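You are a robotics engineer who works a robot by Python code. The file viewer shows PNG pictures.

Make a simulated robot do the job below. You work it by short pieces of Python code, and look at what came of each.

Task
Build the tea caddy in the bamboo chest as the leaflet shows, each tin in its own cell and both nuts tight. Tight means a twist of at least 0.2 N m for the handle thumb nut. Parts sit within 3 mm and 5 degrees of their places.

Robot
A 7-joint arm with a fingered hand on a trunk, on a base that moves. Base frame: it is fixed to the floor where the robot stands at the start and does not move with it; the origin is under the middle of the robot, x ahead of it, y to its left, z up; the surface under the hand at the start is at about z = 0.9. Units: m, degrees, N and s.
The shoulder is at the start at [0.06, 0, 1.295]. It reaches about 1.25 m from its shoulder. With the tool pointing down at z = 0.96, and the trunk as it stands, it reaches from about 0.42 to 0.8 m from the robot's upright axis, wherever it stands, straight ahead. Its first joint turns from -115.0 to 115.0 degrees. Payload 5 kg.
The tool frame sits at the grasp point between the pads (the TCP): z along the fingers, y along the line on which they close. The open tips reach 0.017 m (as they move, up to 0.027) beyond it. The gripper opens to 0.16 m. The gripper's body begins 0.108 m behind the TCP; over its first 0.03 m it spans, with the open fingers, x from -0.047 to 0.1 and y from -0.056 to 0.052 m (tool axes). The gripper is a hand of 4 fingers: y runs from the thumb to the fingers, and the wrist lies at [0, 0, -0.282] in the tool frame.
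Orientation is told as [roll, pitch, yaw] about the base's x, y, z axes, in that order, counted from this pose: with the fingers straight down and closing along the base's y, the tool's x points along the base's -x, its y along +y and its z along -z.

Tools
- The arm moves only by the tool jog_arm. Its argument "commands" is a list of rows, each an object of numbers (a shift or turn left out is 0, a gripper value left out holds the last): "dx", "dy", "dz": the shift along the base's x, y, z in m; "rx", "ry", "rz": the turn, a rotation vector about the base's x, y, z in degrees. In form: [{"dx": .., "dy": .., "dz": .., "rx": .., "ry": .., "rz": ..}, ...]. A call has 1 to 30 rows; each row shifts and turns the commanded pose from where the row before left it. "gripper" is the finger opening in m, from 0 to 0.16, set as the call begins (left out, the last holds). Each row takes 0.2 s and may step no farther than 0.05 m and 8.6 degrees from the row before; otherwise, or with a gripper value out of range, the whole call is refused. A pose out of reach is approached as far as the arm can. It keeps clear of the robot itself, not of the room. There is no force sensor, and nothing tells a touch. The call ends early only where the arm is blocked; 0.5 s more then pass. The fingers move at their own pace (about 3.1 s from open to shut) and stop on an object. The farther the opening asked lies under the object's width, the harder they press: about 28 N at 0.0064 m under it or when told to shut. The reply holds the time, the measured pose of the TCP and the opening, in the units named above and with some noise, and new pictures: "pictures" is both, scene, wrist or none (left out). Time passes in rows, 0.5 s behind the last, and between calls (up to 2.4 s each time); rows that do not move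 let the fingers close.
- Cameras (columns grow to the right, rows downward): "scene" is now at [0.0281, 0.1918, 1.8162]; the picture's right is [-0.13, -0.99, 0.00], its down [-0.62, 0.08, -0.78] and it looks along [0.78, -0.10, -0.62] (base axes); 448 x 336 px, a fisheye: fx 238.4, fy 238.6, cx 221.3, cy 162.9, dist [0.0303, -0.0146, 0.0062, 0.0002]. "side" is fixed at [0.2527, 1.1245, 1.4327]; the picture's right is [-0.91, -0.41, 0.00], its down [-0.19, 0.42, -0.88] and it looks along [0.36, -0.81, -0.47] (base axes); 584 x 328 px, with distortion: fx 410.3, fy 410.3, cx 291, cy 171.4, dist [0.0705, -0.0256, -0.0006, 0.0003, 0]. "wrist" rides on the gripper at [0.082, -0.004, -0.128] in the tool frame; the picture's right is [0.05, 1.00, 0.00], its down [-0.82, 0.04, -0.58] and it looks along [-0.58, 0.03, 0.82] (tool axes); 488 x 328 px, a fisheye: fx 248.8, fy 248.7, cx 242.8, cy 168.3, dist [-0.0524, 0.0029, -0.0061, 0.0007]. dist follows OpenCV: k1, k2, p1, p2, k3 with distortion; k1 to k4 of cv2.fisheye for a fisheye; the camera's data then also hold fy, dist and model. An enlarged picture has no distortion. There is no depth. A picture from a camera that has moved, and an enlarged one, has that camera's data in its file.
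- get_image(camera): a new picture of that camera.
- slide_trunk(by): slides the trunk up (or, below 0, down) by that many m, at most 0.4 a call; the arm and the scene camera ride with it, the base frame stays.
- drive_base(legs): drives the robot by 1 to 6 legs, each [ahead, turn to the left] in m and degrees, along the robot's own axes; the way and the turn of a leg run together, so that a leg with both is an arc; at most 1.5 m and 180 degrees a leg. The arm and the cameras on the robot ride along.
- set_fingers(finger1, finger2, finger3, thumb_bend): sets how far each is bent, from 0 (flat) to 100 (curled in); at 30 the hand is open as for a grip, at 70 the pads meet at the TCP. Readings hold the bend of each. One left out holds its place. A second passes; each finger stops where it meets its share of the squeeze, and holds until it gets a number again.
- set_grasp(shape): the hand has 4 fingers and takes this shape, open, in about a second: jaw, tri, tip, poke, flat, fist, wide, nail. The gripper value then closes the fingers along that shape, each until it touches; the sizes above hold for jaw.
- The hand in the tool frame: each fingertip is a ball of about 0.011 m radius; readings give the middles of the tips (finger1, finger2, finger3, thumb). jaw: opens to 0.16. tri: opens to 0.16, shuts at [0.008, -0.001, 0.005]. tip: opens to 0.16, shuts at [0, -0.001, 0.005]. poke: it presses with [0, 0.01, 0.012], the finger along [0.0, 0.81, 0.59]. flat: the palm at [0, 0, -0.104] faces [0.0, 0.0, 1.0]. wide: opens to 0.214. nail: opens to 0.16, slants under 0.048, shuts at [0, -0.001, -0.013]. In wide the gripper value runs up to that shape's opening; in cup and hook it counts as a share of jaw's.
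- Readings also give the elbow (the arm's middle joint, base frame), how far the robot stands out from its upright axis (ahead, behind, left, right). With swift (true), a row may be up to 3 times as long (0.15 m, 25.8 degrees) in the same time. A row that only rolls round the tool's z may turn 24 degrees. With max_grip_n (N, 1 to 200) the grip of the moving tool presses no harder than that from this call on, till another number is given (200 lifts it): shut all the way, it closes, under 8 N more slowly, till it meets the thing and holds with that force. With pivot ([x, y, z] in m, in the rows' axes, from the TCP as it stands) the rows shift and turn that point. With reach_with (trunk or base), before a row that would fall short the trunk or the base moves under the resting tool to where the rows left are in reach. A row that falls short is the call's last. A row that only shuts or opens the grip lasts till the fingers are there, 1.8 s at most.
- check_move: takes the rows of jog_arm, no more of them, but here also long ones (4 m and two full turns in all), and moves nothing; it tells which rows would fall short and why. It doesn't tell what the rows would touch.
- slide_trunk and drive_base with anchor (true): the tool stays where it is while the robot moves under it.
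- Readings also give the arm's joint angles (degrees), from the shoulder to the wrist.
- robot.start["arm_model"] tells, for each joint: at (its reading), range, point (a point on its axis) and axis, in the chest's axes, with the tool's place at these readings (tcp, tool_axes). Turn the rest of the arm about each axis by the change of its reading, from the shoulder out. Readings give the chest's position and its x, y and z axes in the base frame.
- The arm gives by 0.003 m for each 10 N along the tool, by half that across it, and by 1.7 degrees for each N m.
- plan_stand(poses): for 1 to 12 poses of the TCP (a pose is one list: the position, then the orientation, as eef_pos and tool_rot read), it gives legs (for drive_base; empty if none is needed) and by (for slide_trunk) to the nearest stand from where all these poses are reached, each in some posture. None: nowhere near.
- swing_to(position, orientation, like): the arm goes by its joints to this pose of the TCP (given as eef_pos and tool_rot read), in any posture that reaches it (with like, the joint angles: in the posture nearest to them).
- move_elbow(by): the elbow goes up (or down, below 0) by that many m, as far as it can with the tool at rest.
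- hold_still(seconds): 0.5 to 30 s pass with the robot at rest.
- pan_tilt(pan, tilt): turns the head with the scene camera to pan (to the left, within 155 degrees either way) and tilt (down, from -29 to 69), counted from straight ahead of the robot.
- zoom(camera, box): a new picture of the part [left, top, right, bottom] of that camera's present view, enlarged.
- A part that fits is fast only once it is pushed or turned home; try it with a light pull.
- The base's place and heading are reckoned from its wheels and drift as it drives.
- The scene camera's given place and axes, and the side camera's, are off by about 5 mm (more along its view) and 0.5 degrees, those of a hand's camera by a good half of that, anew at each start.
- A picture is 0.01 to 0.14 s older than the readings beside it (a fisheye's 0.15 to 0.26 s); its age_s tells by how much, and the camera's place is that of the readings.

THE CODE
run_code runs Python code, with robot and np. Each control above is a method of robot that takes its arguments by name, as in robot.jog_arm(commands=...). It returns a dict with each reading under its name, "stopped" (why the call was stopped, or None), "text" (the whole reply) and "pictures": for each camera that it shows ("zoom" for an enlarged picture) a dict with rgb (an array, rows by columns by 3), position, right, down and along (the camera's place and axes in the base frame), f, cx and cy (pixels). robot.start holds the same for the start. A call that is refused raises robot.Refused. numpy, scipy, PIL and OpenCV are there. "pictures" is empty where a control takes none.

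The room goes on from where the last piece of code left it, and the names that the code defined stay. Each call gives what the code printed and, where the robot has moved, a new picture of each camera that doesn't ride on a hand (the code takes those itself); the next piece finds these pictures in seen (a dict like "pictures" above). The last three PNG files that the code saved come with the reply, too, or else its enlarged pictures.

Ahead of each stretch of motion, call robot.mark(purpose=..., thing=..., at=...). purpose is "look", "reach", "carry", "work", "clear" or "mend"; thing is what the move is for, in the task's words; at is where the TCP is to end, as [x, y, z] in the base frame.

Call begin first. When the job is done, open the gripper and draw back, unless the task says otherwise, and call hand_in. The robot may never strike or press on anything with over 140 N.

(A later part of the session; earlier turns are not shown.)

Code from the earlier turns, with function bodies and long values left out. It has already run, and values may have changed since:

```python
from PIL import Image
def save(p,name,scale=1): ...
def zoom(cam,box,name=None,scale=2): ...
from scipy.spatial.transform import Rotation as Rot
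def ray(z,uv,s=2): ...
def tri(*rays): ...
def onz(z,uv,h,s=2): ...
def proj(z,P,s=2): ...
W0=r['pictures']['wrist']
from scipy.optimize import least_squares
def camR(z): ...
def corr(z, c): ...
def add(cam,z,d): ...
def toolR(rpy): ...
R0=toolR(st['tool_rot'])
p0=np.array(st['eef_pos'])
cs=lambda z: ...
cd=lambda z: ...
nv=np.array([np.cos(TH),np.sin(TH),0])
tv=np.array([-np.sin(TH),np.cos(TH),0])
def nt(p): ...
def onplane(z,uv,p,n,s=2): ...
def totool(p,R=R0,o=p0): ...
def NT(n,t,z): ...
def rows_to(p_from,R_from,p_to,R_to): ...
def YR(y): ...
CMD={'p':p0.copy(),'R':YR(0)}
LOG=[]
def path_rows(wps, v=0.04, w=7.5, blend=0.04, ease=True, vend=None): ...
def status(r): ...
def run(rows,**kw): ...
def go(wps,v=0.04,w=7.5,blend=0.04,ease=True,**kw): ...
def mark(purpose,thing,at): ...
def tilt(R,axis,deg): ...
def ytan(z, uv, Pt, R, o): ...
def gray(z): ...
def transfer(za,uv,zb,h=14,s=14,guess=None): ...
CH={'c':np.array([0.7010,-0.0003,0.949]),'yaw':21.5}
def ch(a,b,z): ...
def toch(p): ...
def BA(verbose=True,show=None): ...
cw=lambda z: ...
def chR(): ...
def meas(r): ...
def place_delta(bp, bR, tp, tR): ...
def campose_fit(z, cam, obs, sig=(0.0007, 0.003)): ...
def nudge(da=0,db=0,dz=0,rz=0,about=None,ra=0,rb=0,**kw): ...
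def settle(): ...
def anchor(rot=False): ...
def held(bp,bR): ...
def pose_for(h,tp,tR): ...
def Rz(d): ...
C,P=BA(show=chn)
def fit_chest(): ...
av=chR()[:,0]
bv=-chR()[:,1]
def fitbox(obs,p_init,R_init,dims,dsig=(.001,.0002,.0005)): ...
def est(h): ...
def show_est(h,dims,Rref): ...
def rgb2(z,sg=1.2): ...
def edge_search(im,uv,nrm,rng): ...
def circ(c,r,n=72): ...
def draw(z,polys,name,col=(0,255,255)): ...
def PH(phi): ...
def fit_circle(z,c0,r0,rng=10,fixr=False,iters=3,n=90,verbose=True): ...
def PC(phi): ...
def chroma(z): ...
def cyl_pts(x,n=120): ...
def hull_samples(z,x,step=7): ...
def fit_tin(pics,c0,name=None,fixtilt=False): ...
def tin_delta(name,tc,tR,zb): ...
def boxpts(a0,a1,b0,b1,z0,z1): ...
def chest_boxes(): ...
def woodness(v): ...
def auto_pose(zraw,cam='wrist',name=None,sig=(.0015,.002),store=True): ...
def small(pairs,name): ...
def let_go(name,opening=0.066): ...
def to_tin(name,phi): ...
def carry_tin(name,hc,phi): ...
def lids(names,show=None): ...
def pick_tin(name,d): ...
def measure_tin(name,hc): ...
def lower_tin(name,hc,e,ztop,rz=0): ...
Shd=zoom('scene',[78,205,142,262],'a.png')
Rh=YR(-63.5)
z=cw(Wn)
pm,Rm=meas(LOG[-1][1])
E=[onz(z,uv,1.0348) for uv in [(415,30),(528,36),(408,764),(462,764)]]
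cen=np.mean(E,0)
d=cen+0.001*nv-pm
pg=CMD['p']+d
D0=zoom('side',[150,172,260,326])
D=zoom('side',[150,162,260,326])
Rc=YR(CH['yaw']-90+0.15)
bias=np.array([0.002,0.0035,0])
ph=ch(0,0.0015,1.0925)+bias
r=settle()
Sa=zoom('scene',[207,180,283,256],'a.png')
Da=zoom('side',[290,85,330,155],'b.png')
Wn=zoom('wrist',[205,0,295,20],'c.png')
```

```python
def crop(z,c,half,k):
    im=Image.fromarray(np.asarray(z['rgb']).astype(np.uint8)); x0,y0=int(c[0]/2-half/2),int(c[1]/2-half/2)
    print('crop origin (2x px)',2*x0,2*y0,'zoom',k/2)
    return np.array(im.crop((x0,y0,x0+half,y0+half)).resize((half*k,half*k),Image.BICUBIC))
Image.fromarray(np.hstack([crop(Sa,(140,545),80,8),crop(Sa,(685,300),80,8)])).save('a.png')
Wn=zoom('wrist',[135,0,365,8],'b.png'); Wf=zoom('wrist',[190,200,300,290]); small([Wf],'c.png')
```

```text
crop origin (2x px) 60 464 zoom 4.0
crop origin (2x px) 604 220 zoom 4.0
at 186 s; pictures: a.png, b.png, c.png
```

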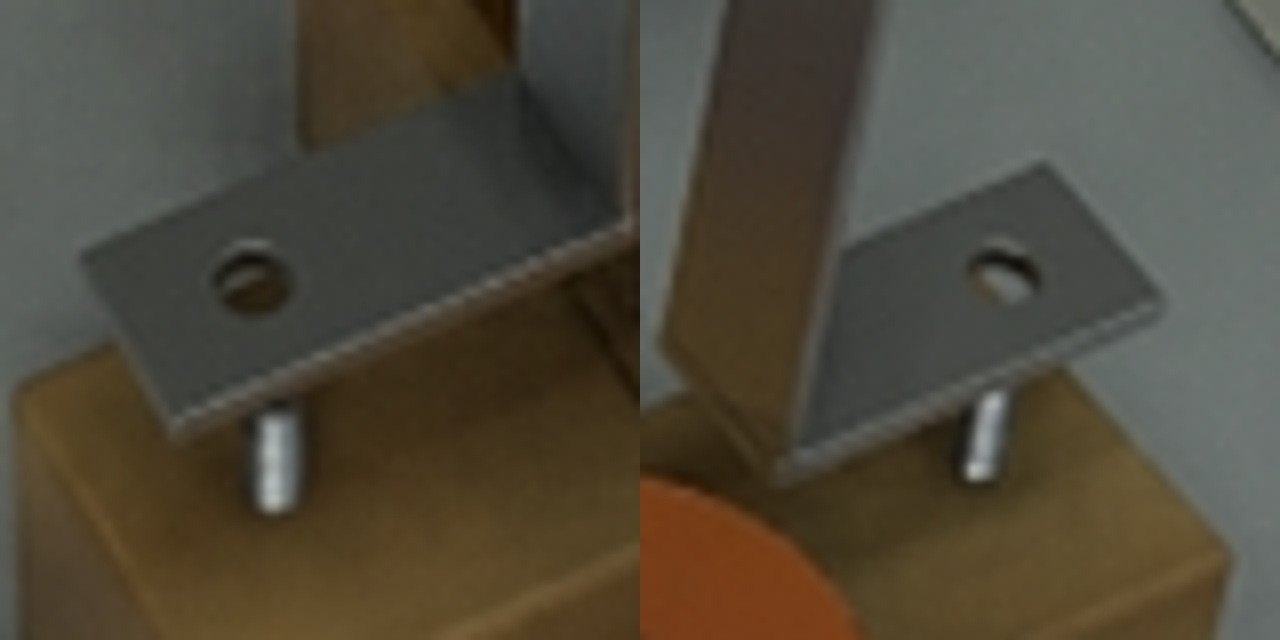

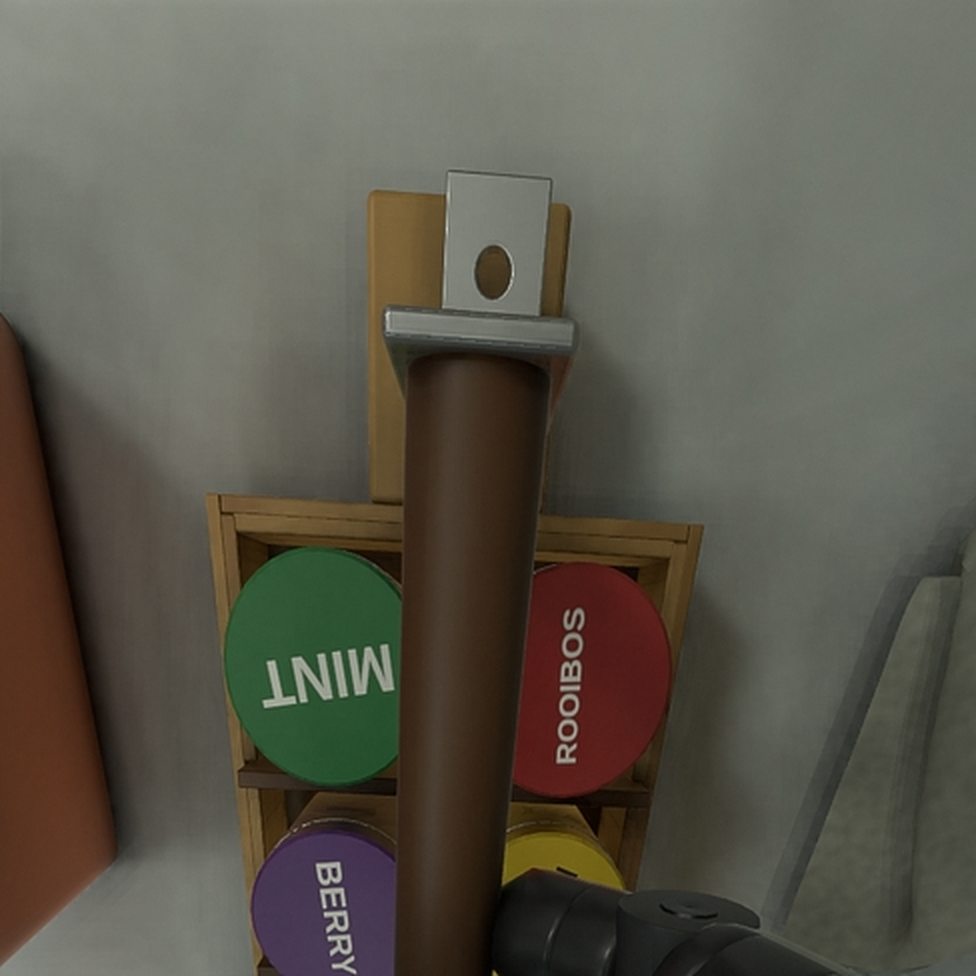

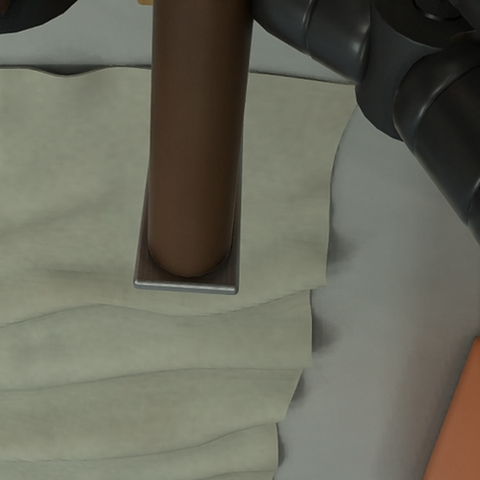

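```python
def cp(o,uv,k=4): return (o[0]+(uv[0]+.5)/k-.5,o[1]+(uv[1]+.5)/k-.5)
oL,oR=(60,464),(604,220)
dx=campose_fit(None,'wrist',[(Wn,(207,493),P['FL']),(Wn,(704,524),P['BL']),(Wn,(368,190),P['eLF']),(Wn,(573,205),P['eLB'])],sig=(.0015,.002)); C['K'][tuple(Wn['position'])]=dx
print('studs in scene',toch(onz(cs(Sa),cp(oL,(274,508)),.9497)),toch(onz(cs(Sa),cp(oR,(337,474)),.9497)),'side',toch(onplane(cd(Da),(570,560),ch(.137,0,0),av)))
def fit_rigid(obs,p0_,R0_):
    rays=[(ray(z,uv),np.array(q,float)) for z,uv,q in obs]
    def res(x):
        R=Rot.from_rotvec(x[3:6]).as_matrix()@R0_; r=[]
        for (o,d),q in rays:
            v=x[:3]+R@q-o; r+=list((v-d*(v@d))/(0.0002+0.0003*np.linalg.norm(v)))
        return np.array(r)
    s=least_squares(res,np.r_[p0_,0,0,0],x_scale=.001,loss='soft_l1')
    R=Rot.from_rotvec(s.x[3:]).as_matrix()@R0_
    print('res',np.linalg.norm(s.fun.reshape(-1,3),axis=1).round(1)); print('centre',toch(s.x[:3]),'rot (a,-b,z)',chR().T@np.degrees(s.x[3:]))
    for sx in (1,-1): print(' hole',toch(s.x[:3]+R@[sx*.1372,0,0]))
    return s.x[:3],R
zS,zD,zW,zF=cs(Sa),cd(Da),cw(Wn),cw(Wf); HT=.1265
obs=[(zS,cp(oL,(252,279)),(.1372,0,.003)),(zS,cp(oL,(80,260)),(.151,-.011,.003)),(zS,cp(oL,(172,424)),(.151,.011,.003)),
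 (zS,cp(oR,(364,270)),(-.1372,0,.003)),(zS,cp(oR,(403,162)),(-.151,-.011,.003)),(zS,cp(oR,(524,297)),(-.151,.011,.003)),
 (zS,(201,279),(.101,-.011,HT)),(zS,(226,321),(.101,.011,HT)),(zS,(651,102),(-.101,-.011,HT)),(zS,(681,135),(-.101,.011,HT)),
 (zD,(552.5,504),(.1372,0,.003)),(zD,(514,519),(.151,-.011,.003)),(zD,(588,521),(.151,.011,.003)),(zD,(541,72),(.101,-.011,HT)),(zD,(614,74),(.101,.011,HT)),
 (zW,(493,271),(.1372,0,.003)),(zW,(447,170),(.151,.011,.003)),(zW,(553,178),(.151,-.011,.003)),(zW,(384,306),(.1025,.011,HT)),(zW,(579,318),(.1025,-.011,HT)),
 (zF,(272.5,588),(-.1025,.011,HT)),(zF,(486,598),(-.1025,-.011,HT))]
hp,hR=fit_rigid(obs,ch(0,0,.973),chR())
```

```text
pose fit [ 2.2457 -0.0312  0.5672] [-0.0059  0.0339  0.046 ] [0.27   0.1249 0.6524 0.4454]
studs in scene [ 0.1388 -0.0017  0.9497] [-0.1369 -0.0004  0.9497] side [ 0.137  -0.0002  0.958 ]
res [2.1 2.  2.6 1.5 0.3 1.5 0.9 3.4 0.7 2.8 0.7 1.3 2.6 1.5 0.8 1.1 0.3 0.6 3.6 1.4 0.6 2.5]
centre [-0.0009  0.0043  0.9737] rot (a,-b,z) [-2.2627  0.4454 -0.5593]
 hole [0.1363 0.0056 0.9727]
 hole [-0.1381  0.0029  0.9747]
at 186 s; pictures: none, as the robot has not moved
```

```python
hh=held(hp,hR)
pn,Rn=place_delta(hp,hR,ch(0.0002,0.0002,.968),chR())
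r=go([(pn+[0,0,.003],Rn),(pn,Rn)],v=0.003,w=1.5,ease=False,blend=0.001)
r=settle()
bp,bR=est(hh); print([toch(bp+bR@[s*.1372,0,0]) for s in(1,-1)])
Sa=zoom('scene',[207,180,283,256]); Da=zoom('side',[290,85,330,155]); Wn=zoom('wrist',[135,0,365,8])
Image.fromarray(np.hstack([crop(Sa,(140,555),80,6),crop(Sa,(685,310),80,6),crop(Da,(570,540),80,6),crop(Wn,(480,270),120,4)])).save('a.png')
```

```text
t 187.4 stopped None ntz [ 0.6318 -0.3057  1.0866] err mm [-2.9424 -2.4176 -0.2789] rot err [ 0.2618 -0.2821 -0.383 ] w 0.0139 bend [68.0, 68.0, 68.0, 66.0]
  joints [-6.1, 34.1, -7.7, 104.6, 6.0, 43.7, -26.5] elbow ntz [ 0.3511 -0.1388  1.6843]
t 187.9 stopped None ntz [ 0.6317 -0.3058  1.0866] err mm [-3.0424 -2.5176 -0.2789] rot err [ 0.2618 -0.2821 -0.383 ] w 0.0139 bend [68.0, 68.0, 68.0, 66.0]
  joints [-6.1, 34.1, -7.7, 104.6, 6.0, 43.7, -26.5] elbow ntz [ 0.3497 -0.1414  1.6863]
[array([0.1376, 0.0017, 0.9667]), array([-0.1368,  0.0015,  0.9665])]
crop origin (2x px) 60 474 zoom 3.0
crop origin (2x px) 604 230 zoom 3.0
crop origin (2x px) 490 460 zoom 3.0
crop origin (2x px) 360 150 zoom 2.0
at 188 s; pictures: scene, side, a.png
```

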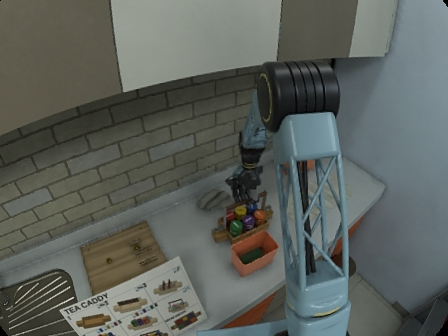

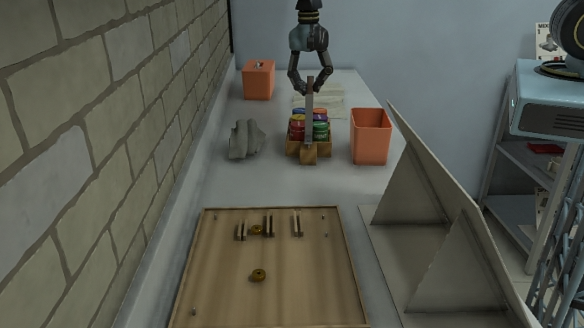

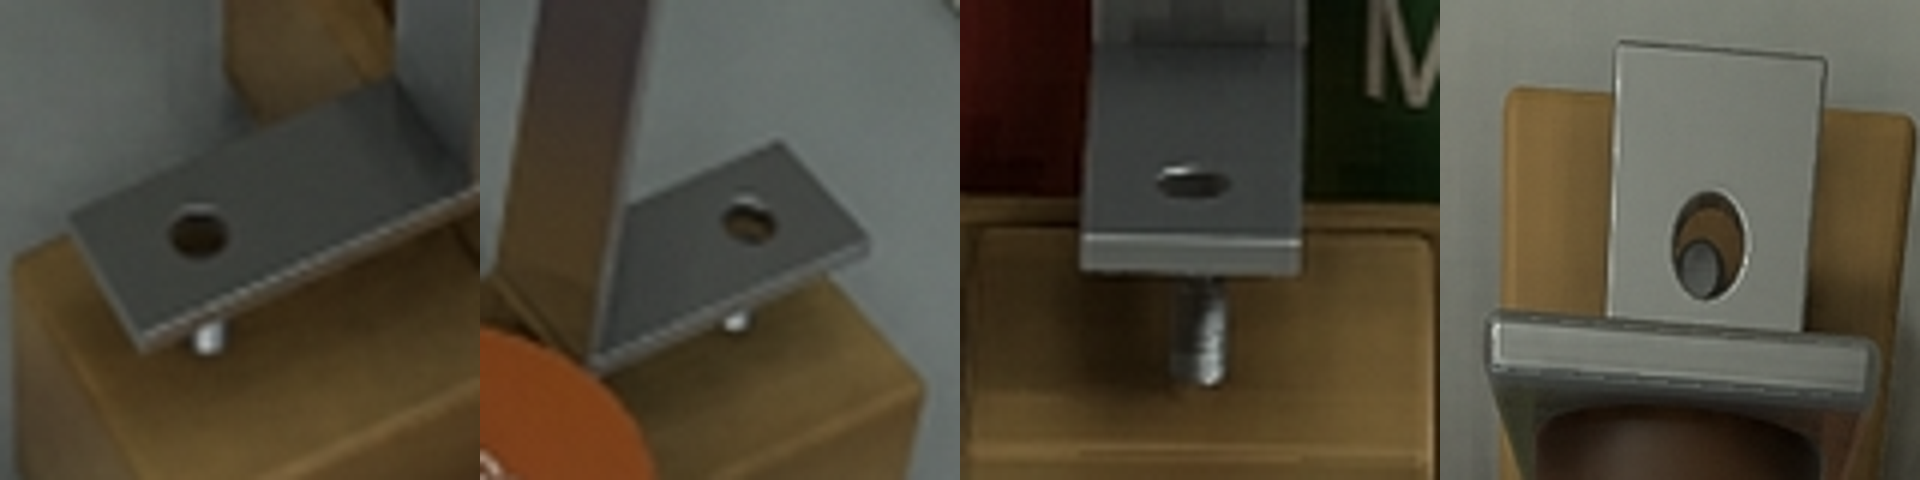

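```python
L=toch(onz(cs(Sa),cp((60,474),(198,228),3),.970)); Rr=toch(onz(cs(Sa),cp((604,230),(268,218),3),.970)); print(L,Rr)
mark('work','handle',CMD['p']-[0,0,.018])
pA=CMD['p']-0.0009*bv-0.0003*av
r=go([(pA-[0,0,.0005],CMD['R']),(pA-[0,0,.008],CMD['R'])],v=0.002,ease=False,blend=0.0002)
Sa=zoom('scene',[207,180,283,256]); Da=zoom('side',[290,85,330,155]); Wn=zoom('wrist',[135,0,365,8])
Image.fromarray(np.hstack([crop(Sa,(140,565),80,6),crop(Sa,(685,320),80,6),crop(Da,(570,550),80,6),crop(Wn,(480,270),120,4)])).save('a.png')
```

```text
[0.1375 0.0028 0.97  ] [-0.1381  0.002   0.97  ]
t 189.1 stopped None ntz [ 0.6309 -0.3068  1.0812] err mm [-2.5137 -3.2101  2.3211] rot err [ 0.2618 -0.2821 -0.383 ] w 0.0139 bend [68.0, 68.0, 68.0, 66.0]
  joints [-6.0, 34.6, -7.5, 104.8, 6.0, 42.9, -26.6] elbow ntz [ 0.3549 -0.1428  1.6826]
crop origin (2x px) 60 484 zoom 3.0
crop origin (2x px) 604 240 zoom 3.0
crop origin (2x px) 490 470 zoom 3.0
crop origin (2x px) 360 150 zoom 2.0
at 189 s; pictures: scene, side, a.png
```

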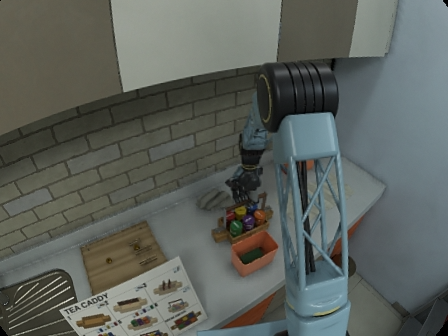

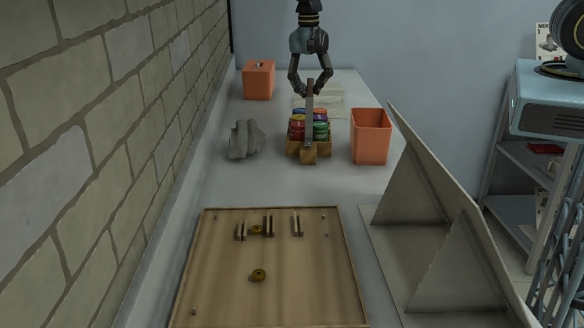

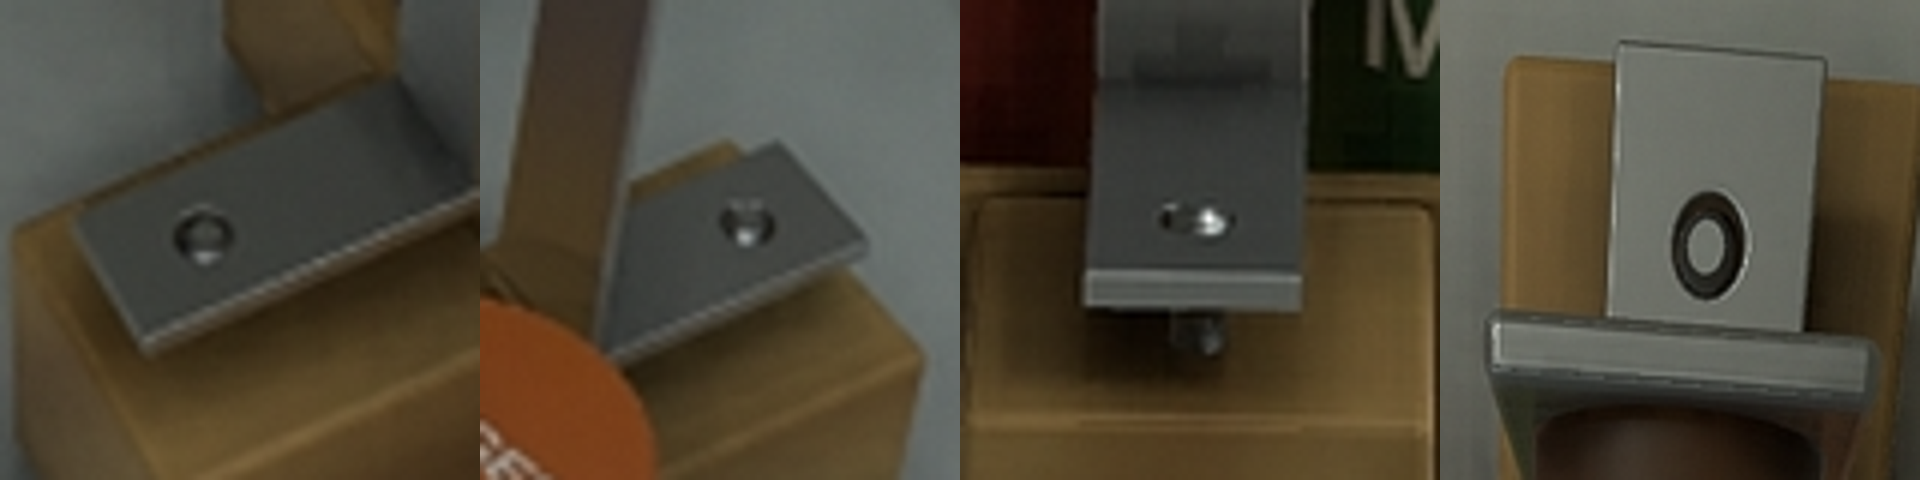

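```python
r=nudge(dz=-0.0135,v=0.004)
r=run([{}],gripper=0.045)
Sa=zoom('scene',[207,180,283,256]); Da=zoom('side',[290,85,330,155]); Wn=zoom('wrist',[135,0,365,8])
Image.fromarray(np.hstack([crop(Sa,(140,575),80,6),crop(Sa,(685,330),80,6),crop(Da,(570,570),80,6),crop(Wn,(480,270),120,4)])).save('a.png')
Dn=zoom('side',[240,215,290,285]); Sn=zoom('scene',[100,232,150,270]); small([Dn,Sn],'b.png')
```

```text
t 190.2 stopped None ntz [ 0.6306 -0.3059  1.0692] err mm [-3.2137 -2.5101  3.8211] rot err [ 0.2063 -0.4122 -0.3835] w 0.0141 bend [68.0, 68.0, 68.0, 66.0]
  joints [-5.9, 35.5, -7.4, 105.0, 6.2, 41.8, -26.6] elbow ntz [ 0.3575 -0.1431  1.6785]
t 191.8 stopped None ntz [ 0.631  -0.3054  1.0676] err mm [-3.1137 -1.9101  2.2211] rot err [ 0.2618 -0.2821 -0.383 ] w 0.0452 bend [59.0, 59.0, 59.0, 59.0]
  joints [-5.8, 35.7, -7.3, 105.1, 6.2, 41.6, -26.7] elbow ntz [ 0.3585 -0.1414  1.6766]
crop origin (2x px) 60 494 zoom 3.0
crop origin (2x px) 604 250 zoom 3.0
crop origin (2x px) 490 490 zoom 3.0
crop origin (2x px) 360 150 zoom 2.0
at 192 s; pictures: scene, side, a.png, b.png
```

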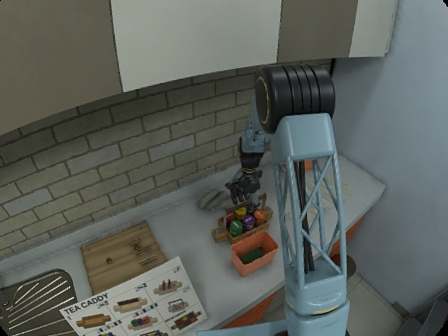

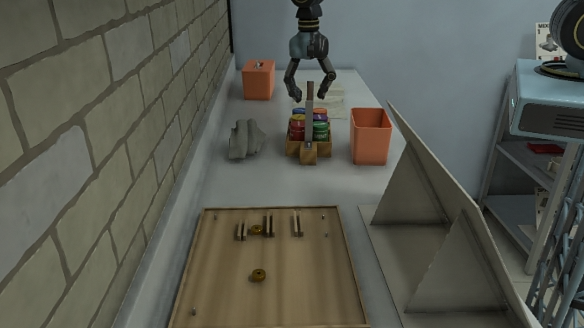

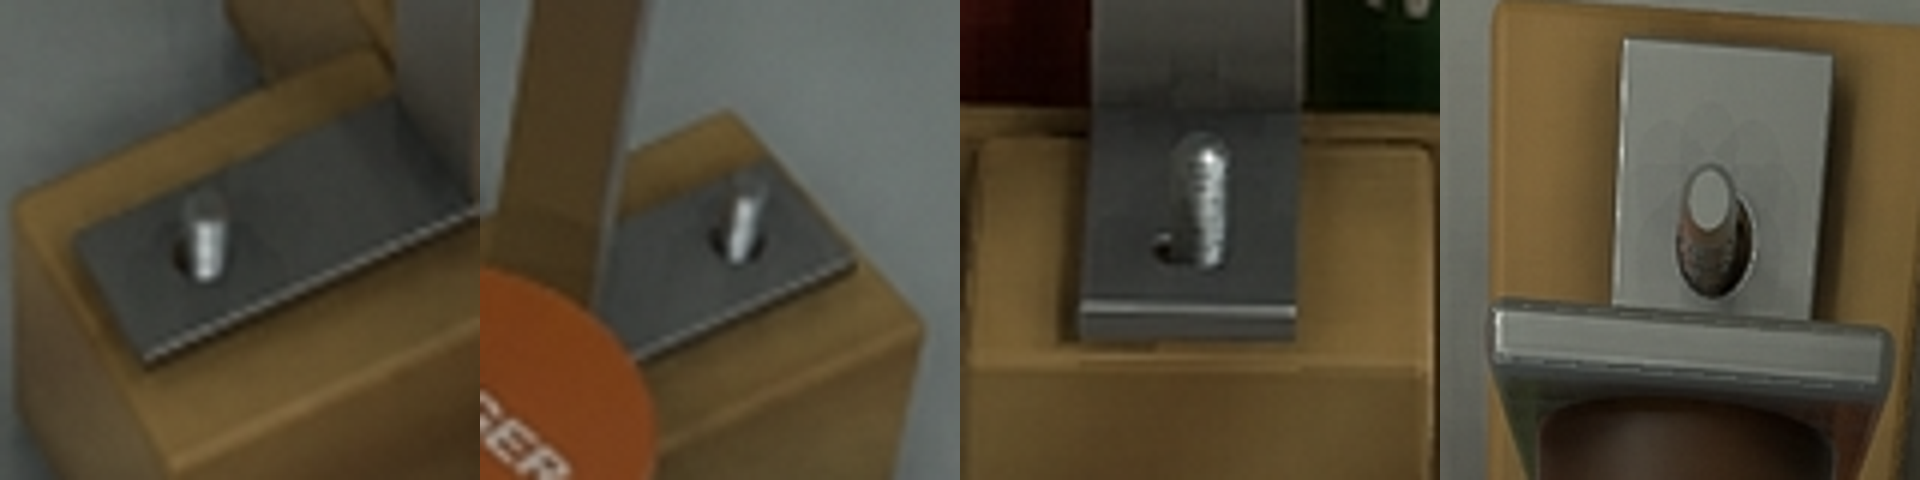

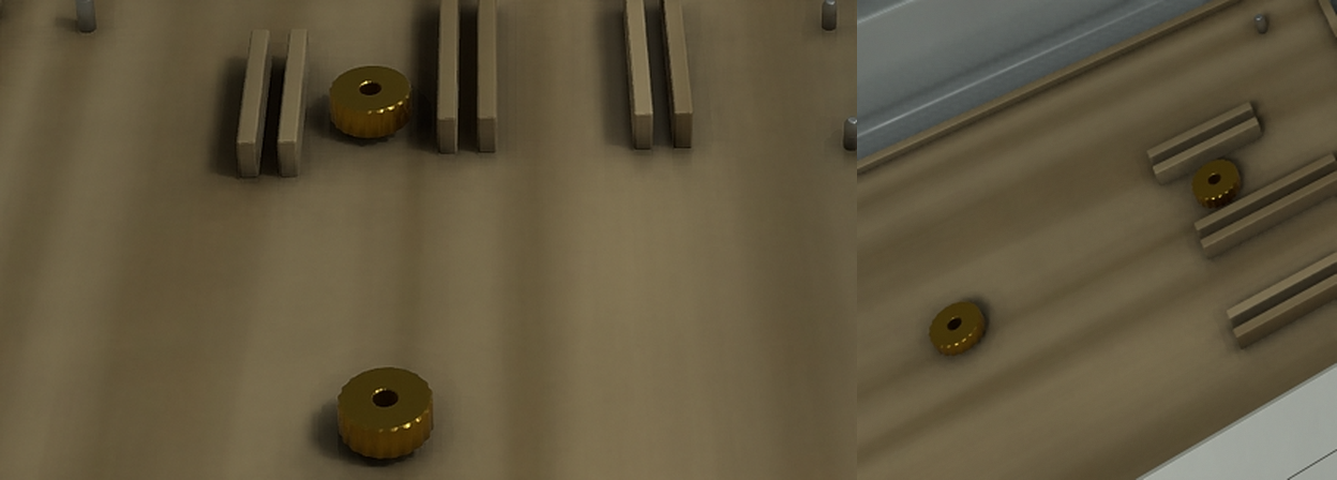

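```python
print('tray BL',nt(onz(cs(Shd),(57,623),.92)),'back rim inner',nt(onz(cs(Shd),(400,487),.92)),'long holder',[nt(onz(cs(Shd),uv,.922)) for uv in [(709,499),(718,526),(852,431)]],'c1 holder',[nt(onz(cs(Shd),uv,.922)) for uv in [(775,598),(786,627)]])
mark('clear','handle',CMD['p']+[0,0,.06])
r=go([(CMD['p']+[0,0,.045],CMD['R']),(CMD['p']+[0,0,.06]+0.05*tv+0.012*nv,PH(-10))],blend=0.015)
r=robot.set_grasp(shape='nail'); status(r); print(r['fingertips'])
NUT={'A':NT(.7635,.3168,.9213),'B':NT(.774,.1772,.9215)}
bias=np.array([0.002,0.003,0])
mark('reach','thumb nut',NUT['A']-[0,0,.003])
r=go([(NT(.70,.0,1.115)+bias,PH(-25)),(NUT['A']+bias+[0,0,.09],PH(-42)),(NUT['A']+bias+[0,0,.035],PH(-42))],gripper=0.037,blend=0.06)
r=settle(); print(r['fingertips'])
Wn=zoom('wrist',[130,20,370,260],'a.png'); D=zoom('side',[200,205,320,305],'b.png')
```

```text
tray BL [0.8951 0.4372 0.92  ] back rim inner [0.8872 0.312  0.92  ] long holder [array([0.811 , 0.2044, 0.922 ]), array([0.7964, 0.2044, 0.922 ]), array([0.8113, 0.1447, 0.922 ])] c1 holder [array([0.7518, 0.1934, 0.922 ]), array([0.737 , 0.1931, 0.922 ])]
t 193.1 stopped None ntz [ 0.6422 -0.2549  1.1257] err mm [-3.9807 -1.8103  0.3211] rot err [ 0.0962  0.0274 -0.2   ] w 0.0453 bend [59.0, 59.0, 59.0, 59.0]
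  joints [-11.4, 29.4, -8.6, 107.0, 6.4, 44.0, -16.5] elbow ntz [ 0.327  -0.105   1.7085]
t 194.0 stopped None ntz [ 0.6421 -0.2548  1.1259] err mm [-4.1807 -1.7103  0.5211] rot err [ 0.1236 -0.0688 -0.2001] w 0.1597 bend [10.0, 30.0, 5.0, 31.0]
  joints [-11.4, 29.4, -8.6, 107.1, 6.4, 43.9, -16.4] elbow ntz [ 0.3276 -0.1044  1.7083]
[[0.03, 0.116, -0.0079], [-0.0005, 0.0897, 0.0069], [-0.0296, 0.1201, -0.0106], [0.0001, -0.0896, 0.0058]]
t 198.2 stopped None ntz [0.7612 0.3186 0.9549] err mm [-4.8533 -2.4343 -1.4   ] rot err [-0.096  0.028 -0.5  ] w 0.038 bend [1.0, 65.0, 1.0, 50.0]
  joints [-59.6, 56.5, -12.5, 80.5, 15.0, 44.7, 58.3] elbow ntz [0.422  0.2103 1.5344]
t 198.7 stopped None ntz [0.7611 0.3186 0.955 ] err mm [-4.9533 -2.4343 -1.3   ] rot err [-0.096   0.0279 -0.4   ] w 0.038 bend [1.0, 65.0, 1.0, 50.0]
  joints [-59.7, 56.4, -12.5, 80.6, 15.0, 44.6, 58.3] elbow ntz [0.422  0.2103 1.5344]
[[0.0296, 0.1247, -0.0145], [0.0002, 0.0284, -0.0126], [-0.03, 0.1259, -0.0149], [-0.0003, -0.0326, -0.0134]]
at 199 s; pictures: scene, side, a.png, b.png
```

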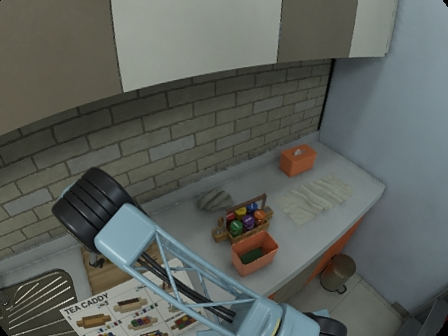

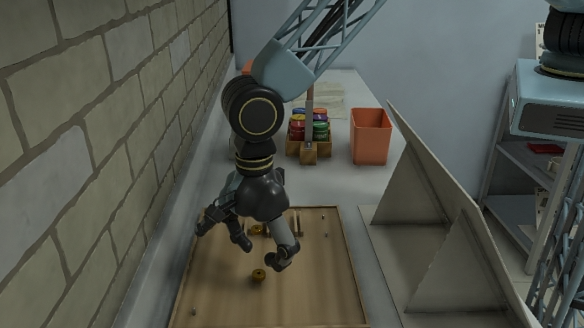

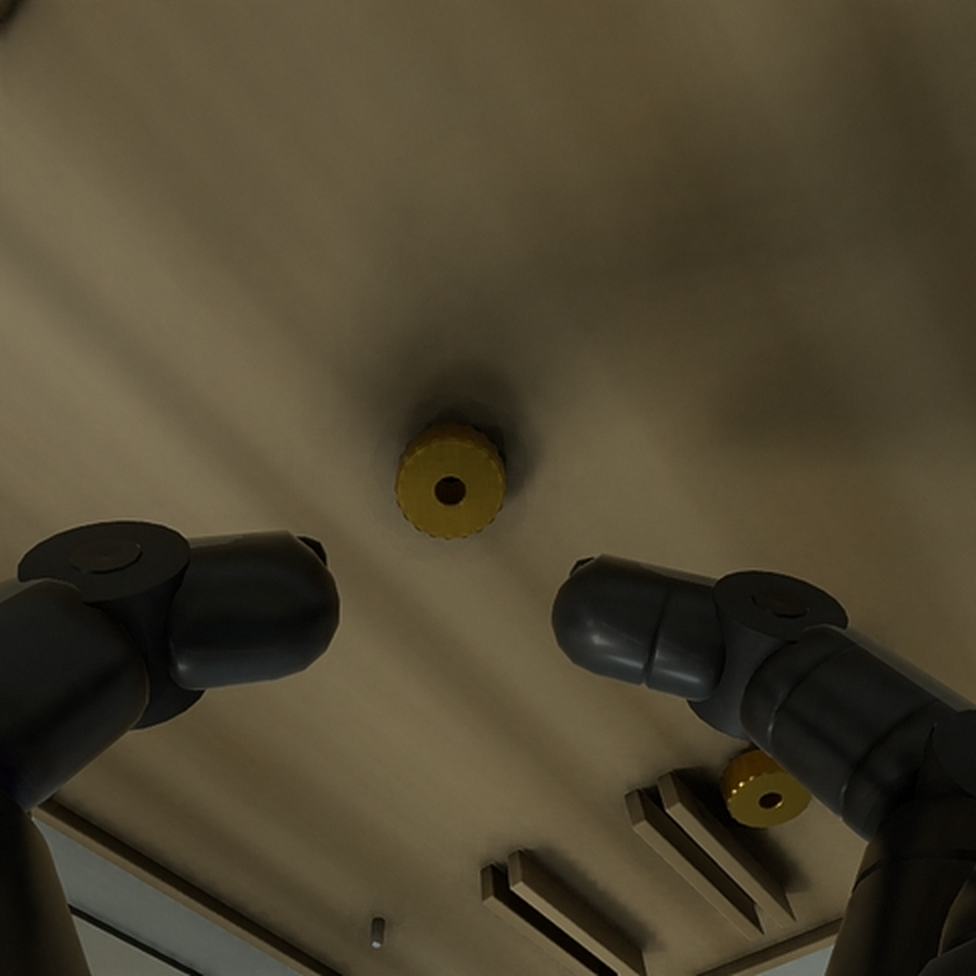

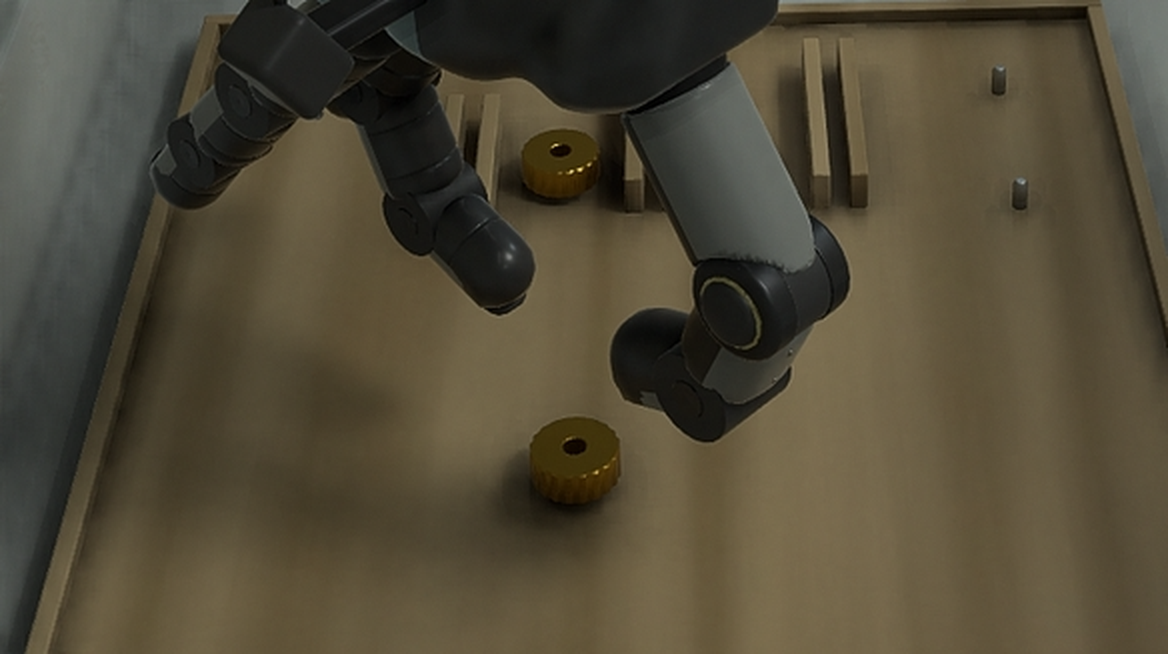

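```python
z=cw(Wn); cN,rN=fit_circle(z,onz(z,(451,488),.9213),.0125,rng=8); print('hole',nt(onz(z,(450.5,490),.9213)))
r=robot.set_fingers(finger2=61,thumb_bend=61); status(r); print(r['fingertips'])
Wn=zoom('wrist',[130,20,370,260]); D=zoom('side',[200,205,320,305]); small([Wn,D],'a.png')
```

```text
circle nt [0.7613 0.3176 0.9213] r 0.0122 inl 75 / 90
hole [0.7617 0.3177 0.9213]
t 200.0 stopped None ntz [0.7611 0.3185 0.955 ] err mm [-4.8533 -2.5343 -1.3   ] rot err [-0.096   0.0279 -0.4   ] w 0.1321 bend [1.0, 71.0, 1.0, 61.0]
  joints [-59.7, 56.4, -12.5, 80.6, 15.0, 44.6, 58.3] elbow ntz [0.422  0.2103 1.5344]
[[0.0296, 0.1247, -0.0145], [0.0003, 0.016, -0.0051], [-0.03, 0.1259, -0.0149], [0.0004, -0.0194, -0.0063]]
at 200 s; pictures: scene, side, a.png
```

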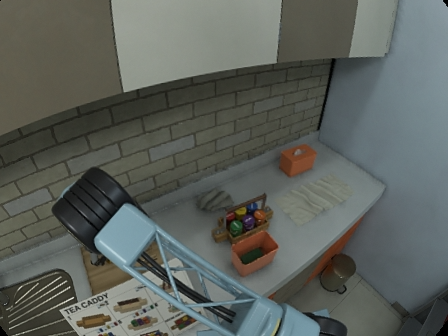

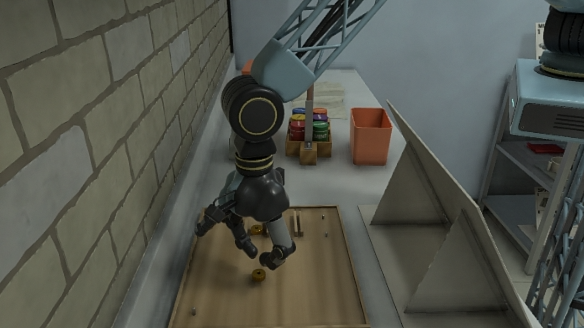

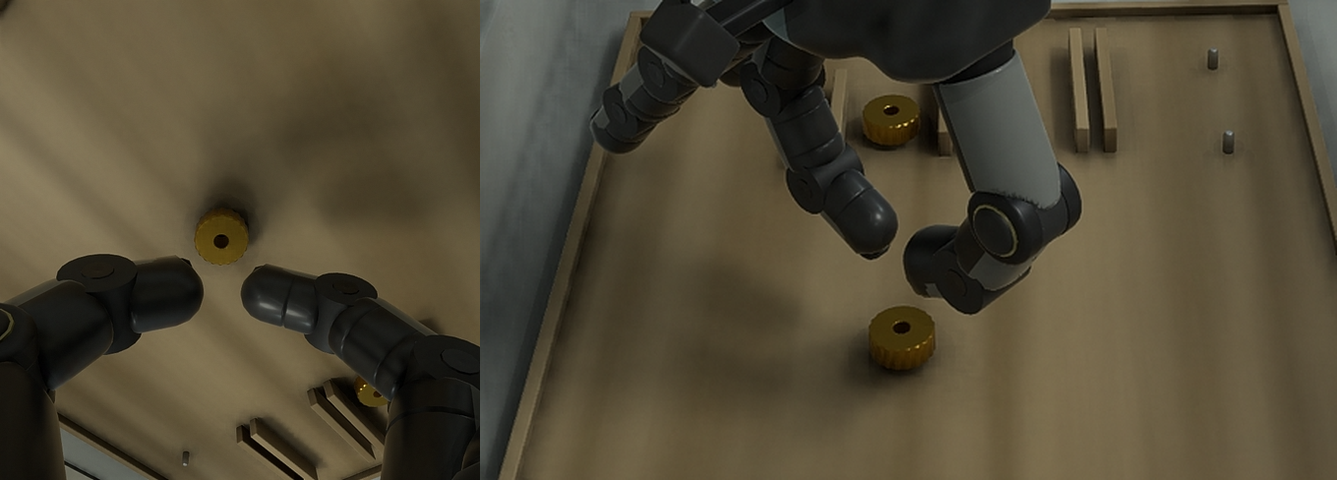

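```python
mark('mend','thumb nut',np.r_[cN[:2],.926])
r=robot.set_grasp(shape='tip'); status(r)
pm,Rm=meas(r); d=cN-pm; d[2]=0
Rn_=PH(-46); pg=CMD['p']+d+0.0015*Rn_[:,1]
rows=path_rows([(np.r_[pg[:2],CMD['p'][2]-.008],Rn_)],v=0.002,w=1,ease=False)
r=run(rows+[{}]*7,gripper=0.036)
r=settle(); print(r['fingertips'])
Wn=zoom('wrist',[130,20,370,260]); D=zoom('side',[200,205,320,305]); small([Wn,D],'a.png')
c,r_=fit_circle(cw(Wn),cN,.0122,rng=10); print(totool(c,*meas(r)[::-1]))
```

```text
t 200.9 stopped None ntz [0.7611 0.3185 0.955 ] err mm [-4.8533 -2.5343 -1.3   ] rot err [-0.096   0.0279 -0.4   ] w 0.1603 bend [1.0, 31.0, 1.0, 32.0]
  joints [-59.7, 56.4, -12.5, 80.6, 15.0, 44.6, 58.3] elbow ntz [0.422  0.2103 1.5344]
t 203.8 stopped None ntz [0.7628 0.3159 0.9488] err mm [-4.1898 -2.9189  0.5   ] rot err [-0.0256  0.2221 -0.0002] w 0.0372 bend [2.0, 62.0, 3.0, 60.0]
  joints [-59.9, 57.3, -13.2, 80.1, 15.9, 44.6, 61.1] elbow ntz [0.4292 0.2134 1.5306]
t 204.3 stopped None ntz [0.7628 0.3159 0.9488] err mm [-4.1898 -2.9189  0.5   ] rot err [-0.0256  0.2221 -0.0002] w 0.0363 bend [2.0, 61.0, 1.0, 61.0]
  joints [-59.9, 57.3, -13.2, 80.1, 15.9, 44.6, 61.1] elbow ntz [0.4292 0.2134 1.5306]
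[[0.0299, 0.1227, -0.0132], [0.0006, 0.0277, 0.0069], [-0.0297, 0.1236, -0.014], [-0.0006, -0.0313, 0.0043]]
circle nt [0.7616 0.32   0.9213] r 0.0122 inl 76 / 90
[ 0.002  -0.0037  0.0275]
at 204 s; pictures: scene, side, a.png
```

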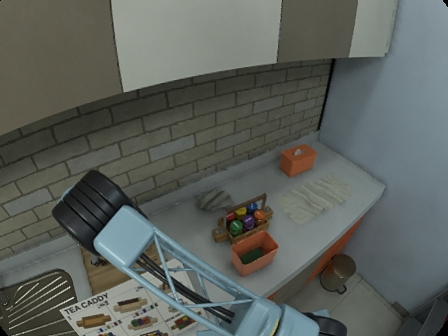

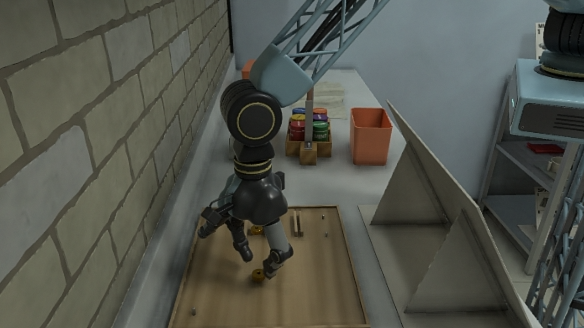

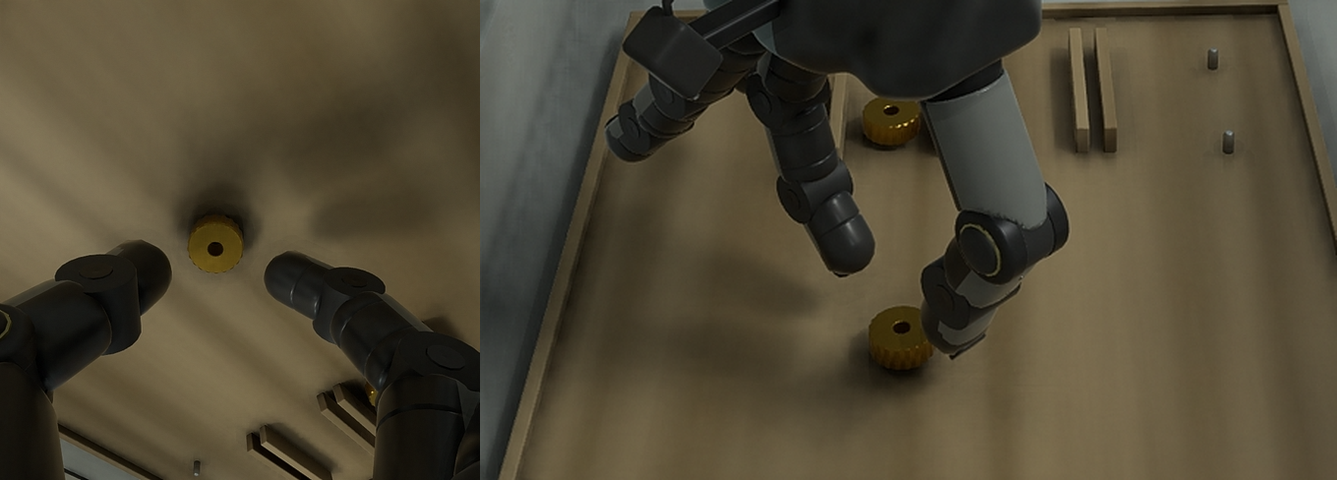

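```python
mark('reach','thumb nut',np.r_[c[:2],.9255])
R=CMD['R']; pg=CMD['p']+0.002*R[:,0]-0.0025*R[:,1]-[0,0,.0235]
r=go([(pg+[0,0,.014],R),(pg+[0,0,.004],R),(pg,R)],v=0.005,blend=0.003)
r=settle(); print(r['fingertips'])
Wn=zoom('wrist',[185,85,305,205]); D=zoom('side',[228,250,288,300]); small([Wn,D],'a.png')
c,r_=fit_circle(cw(Wn),c,.0122,rng=16); print(totool(c,*meas(r)[::-1]))
```

```text
t 205.7 stopped None ntz [0.7653 0.3184 0.9264] err mm [-1.3246 -2.2534  1.6   ] rot err [-0.0598  0.1282 -0.0001] w 0.0368 bend [2.0, 61.0, 1.0, 61.0]
  joints [-59.8, 59.2, -12.8, 79.3, 16.1, 43.4, 61.2] elbow ntz [0.4328 0.2166 1.5142]
t 206.2 stopped None ntz [0.7653 0.3184 0.9264] err mm [-1.3246 -2.2534  1.6   ] rot err [-0.0598  0.1282 -0.0001] w 0.0368 bend [2.0, 61.0, 1.0, 61.0]
  joints [-59.8, 59.1, -12.8, 79.3, 16.2, 43.4, 61.2] elbow ntz [0.4328 0.2166 1.5142]
[[0.0299, 0.1227, -0.0132], [0.0006, 0.0288, 0.006], [-0.0297, 0.1236, -0.014], [-0.0006, -0.0313, 0.0043]]
circle nt [0.761  0.3186 0.9213] r 0.012 inl 91 / 90
[-0.003  -0.0031  0.0051]
at 206 s; pictures: scene, side, a.png
```

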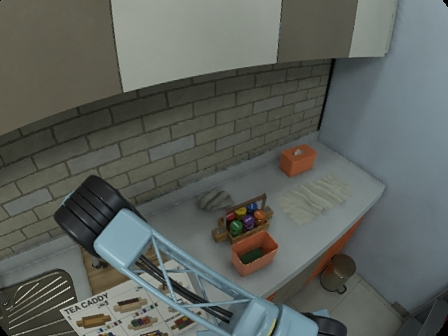

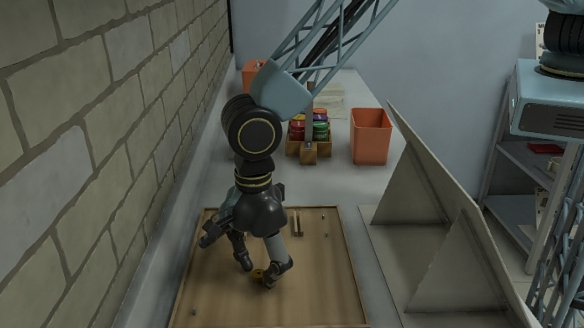

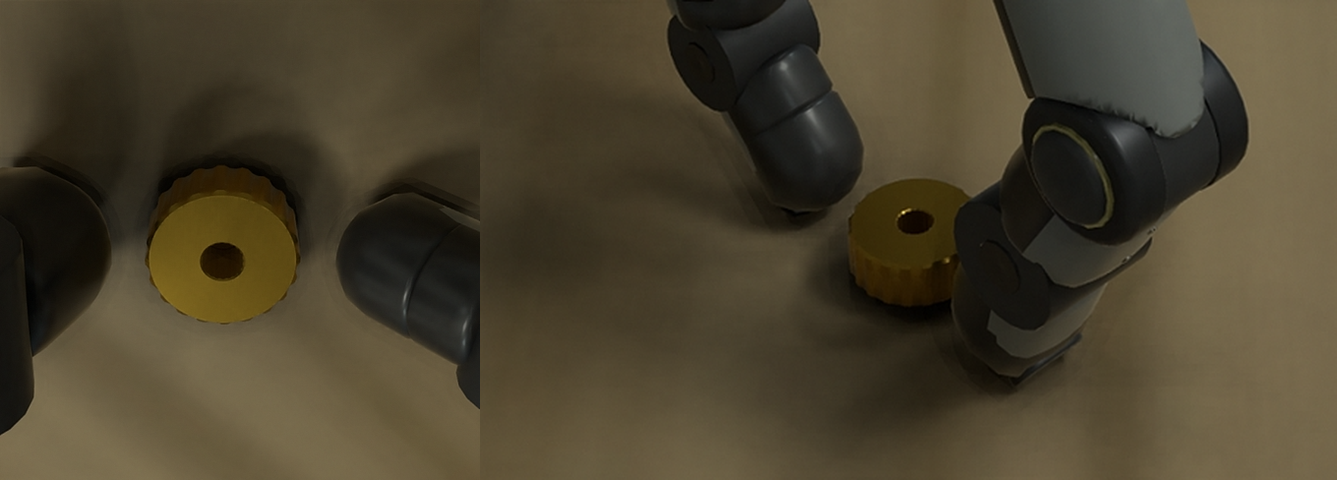

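```python
pm,Rm=meas(LOG[-1][1]); ft=np.array(LOG[-1][1]['fingertips'])
balls=[pm+Rm@ft[1],pm+Rm@ft[3]]
def ballring(z,c,r):
    d=c-z['position']; d/=np.linalg.norm(d); e1=np.cross(d,[0,0,1]); e1/=np.linalg.norm(e1); e2=np.cross(d,e1); a=np.linspace(0,2*np.pi,30)
    return c+r*(np.cos(a)[:,None]*e1+np.sin(a)[:,None]*e2)
for zz,nm in [(cw(Wn),'t1.png'),(cd(D),'t2.png')]:
    draw(zz,[ballring(zz,balls[0],.011),ballring(zz,balls[1],.013),circ(c,.0122,30),np.array(balls),c[None]],nm)
A=np.array(Image.open('t1.png').resize((654,654))); B=np.array(Image.open('t2.png'))[:,150:1050]
import os; os.remove('t1.png'); os.remove('t2.png'); Image.fromarray(np.hstack([A,B])).save('a.png')
```

```text
at 206 s; pictures: a.png
```

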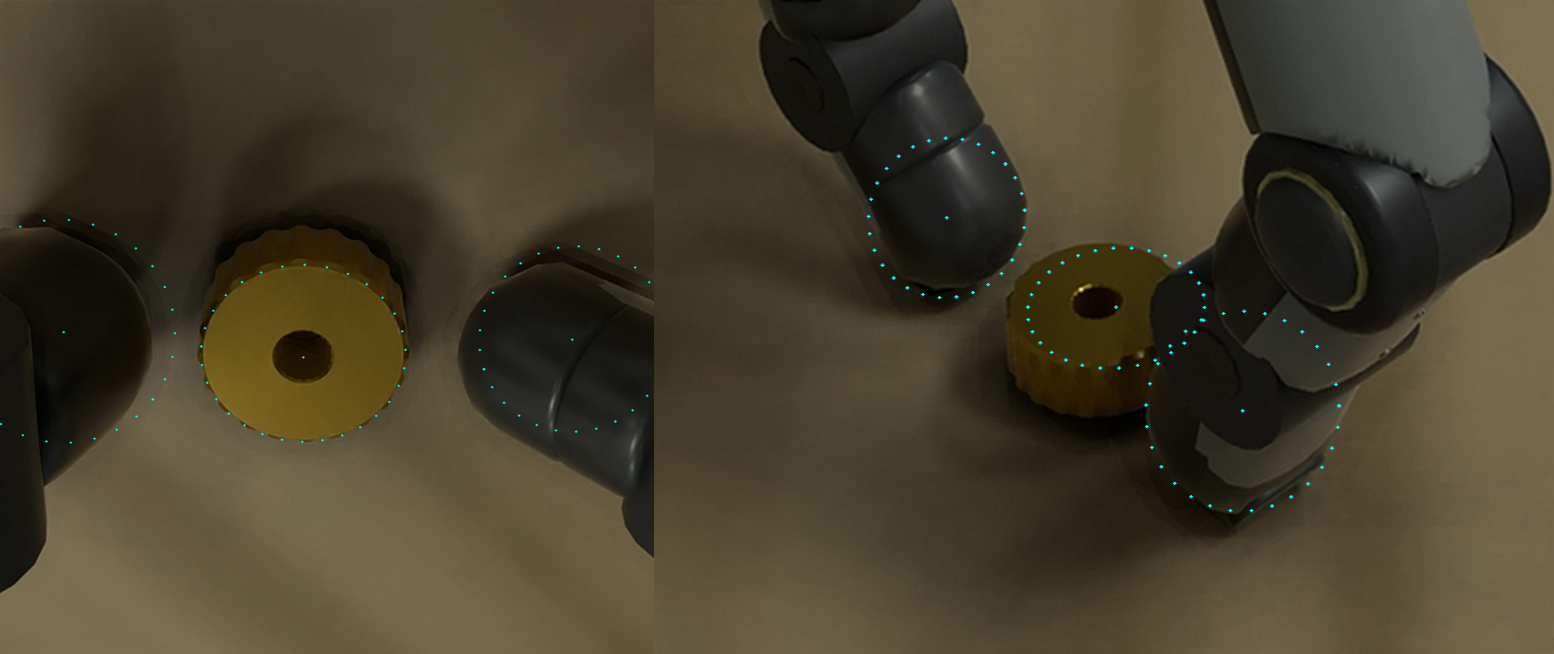

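```python
print(totool(Wn['position'],Rm,pm),Rm.T@Wn['along'],Rm.T@Wn['right'],tuple(Wn['position']) in C['K'],Wn['f'],Wn['cx'],Wn['cy'])
print(totool(W0['position'],R0,p0),R0.T@W0['along'],R0.T@W0['right'])
print(C['wrist'][:3]*1000,np.degrees(C['wrist'][3:]))
print(LOG[-1][1]['eef_pos'],LOG[-1][1]['tool_rot'],LOG[-1][1]['fingertips'])
W2=zoom('wrist',[130,20,370,260]); zz=cw(W2); draw(zz,[ballring(zz,balls[0],.011),ballring(zz,balls[1],.013),circ(c,.0122,30)],'a.png')
```

```text
[ 0.0811 -0.0057 -0.1291] [-0.5756  0.0302  0.8173] [ 0.0522  0.9986 -0.0001] False 943.7 234.3 341.5
[ 0.0817 -0.0045 -0.1282] [-0.5778  0.029   0.8156] [0.0521 0.9987 0.0014]
[-0.3725  3.9208  7.2158] [ 0.1813 -0.0382 -0.0293]
[0.5483, 0.6217, 0.9264] [-0.1, -0.1, -110.0] [[0.0299, 0.1227, -0.0132], [0.0006, 0.0288, 0.006], [-0.0297, 0.1236, -0.014], [-0.0006, -0.0313, 0.0043]]
at 206 s; pictures: a.png
```

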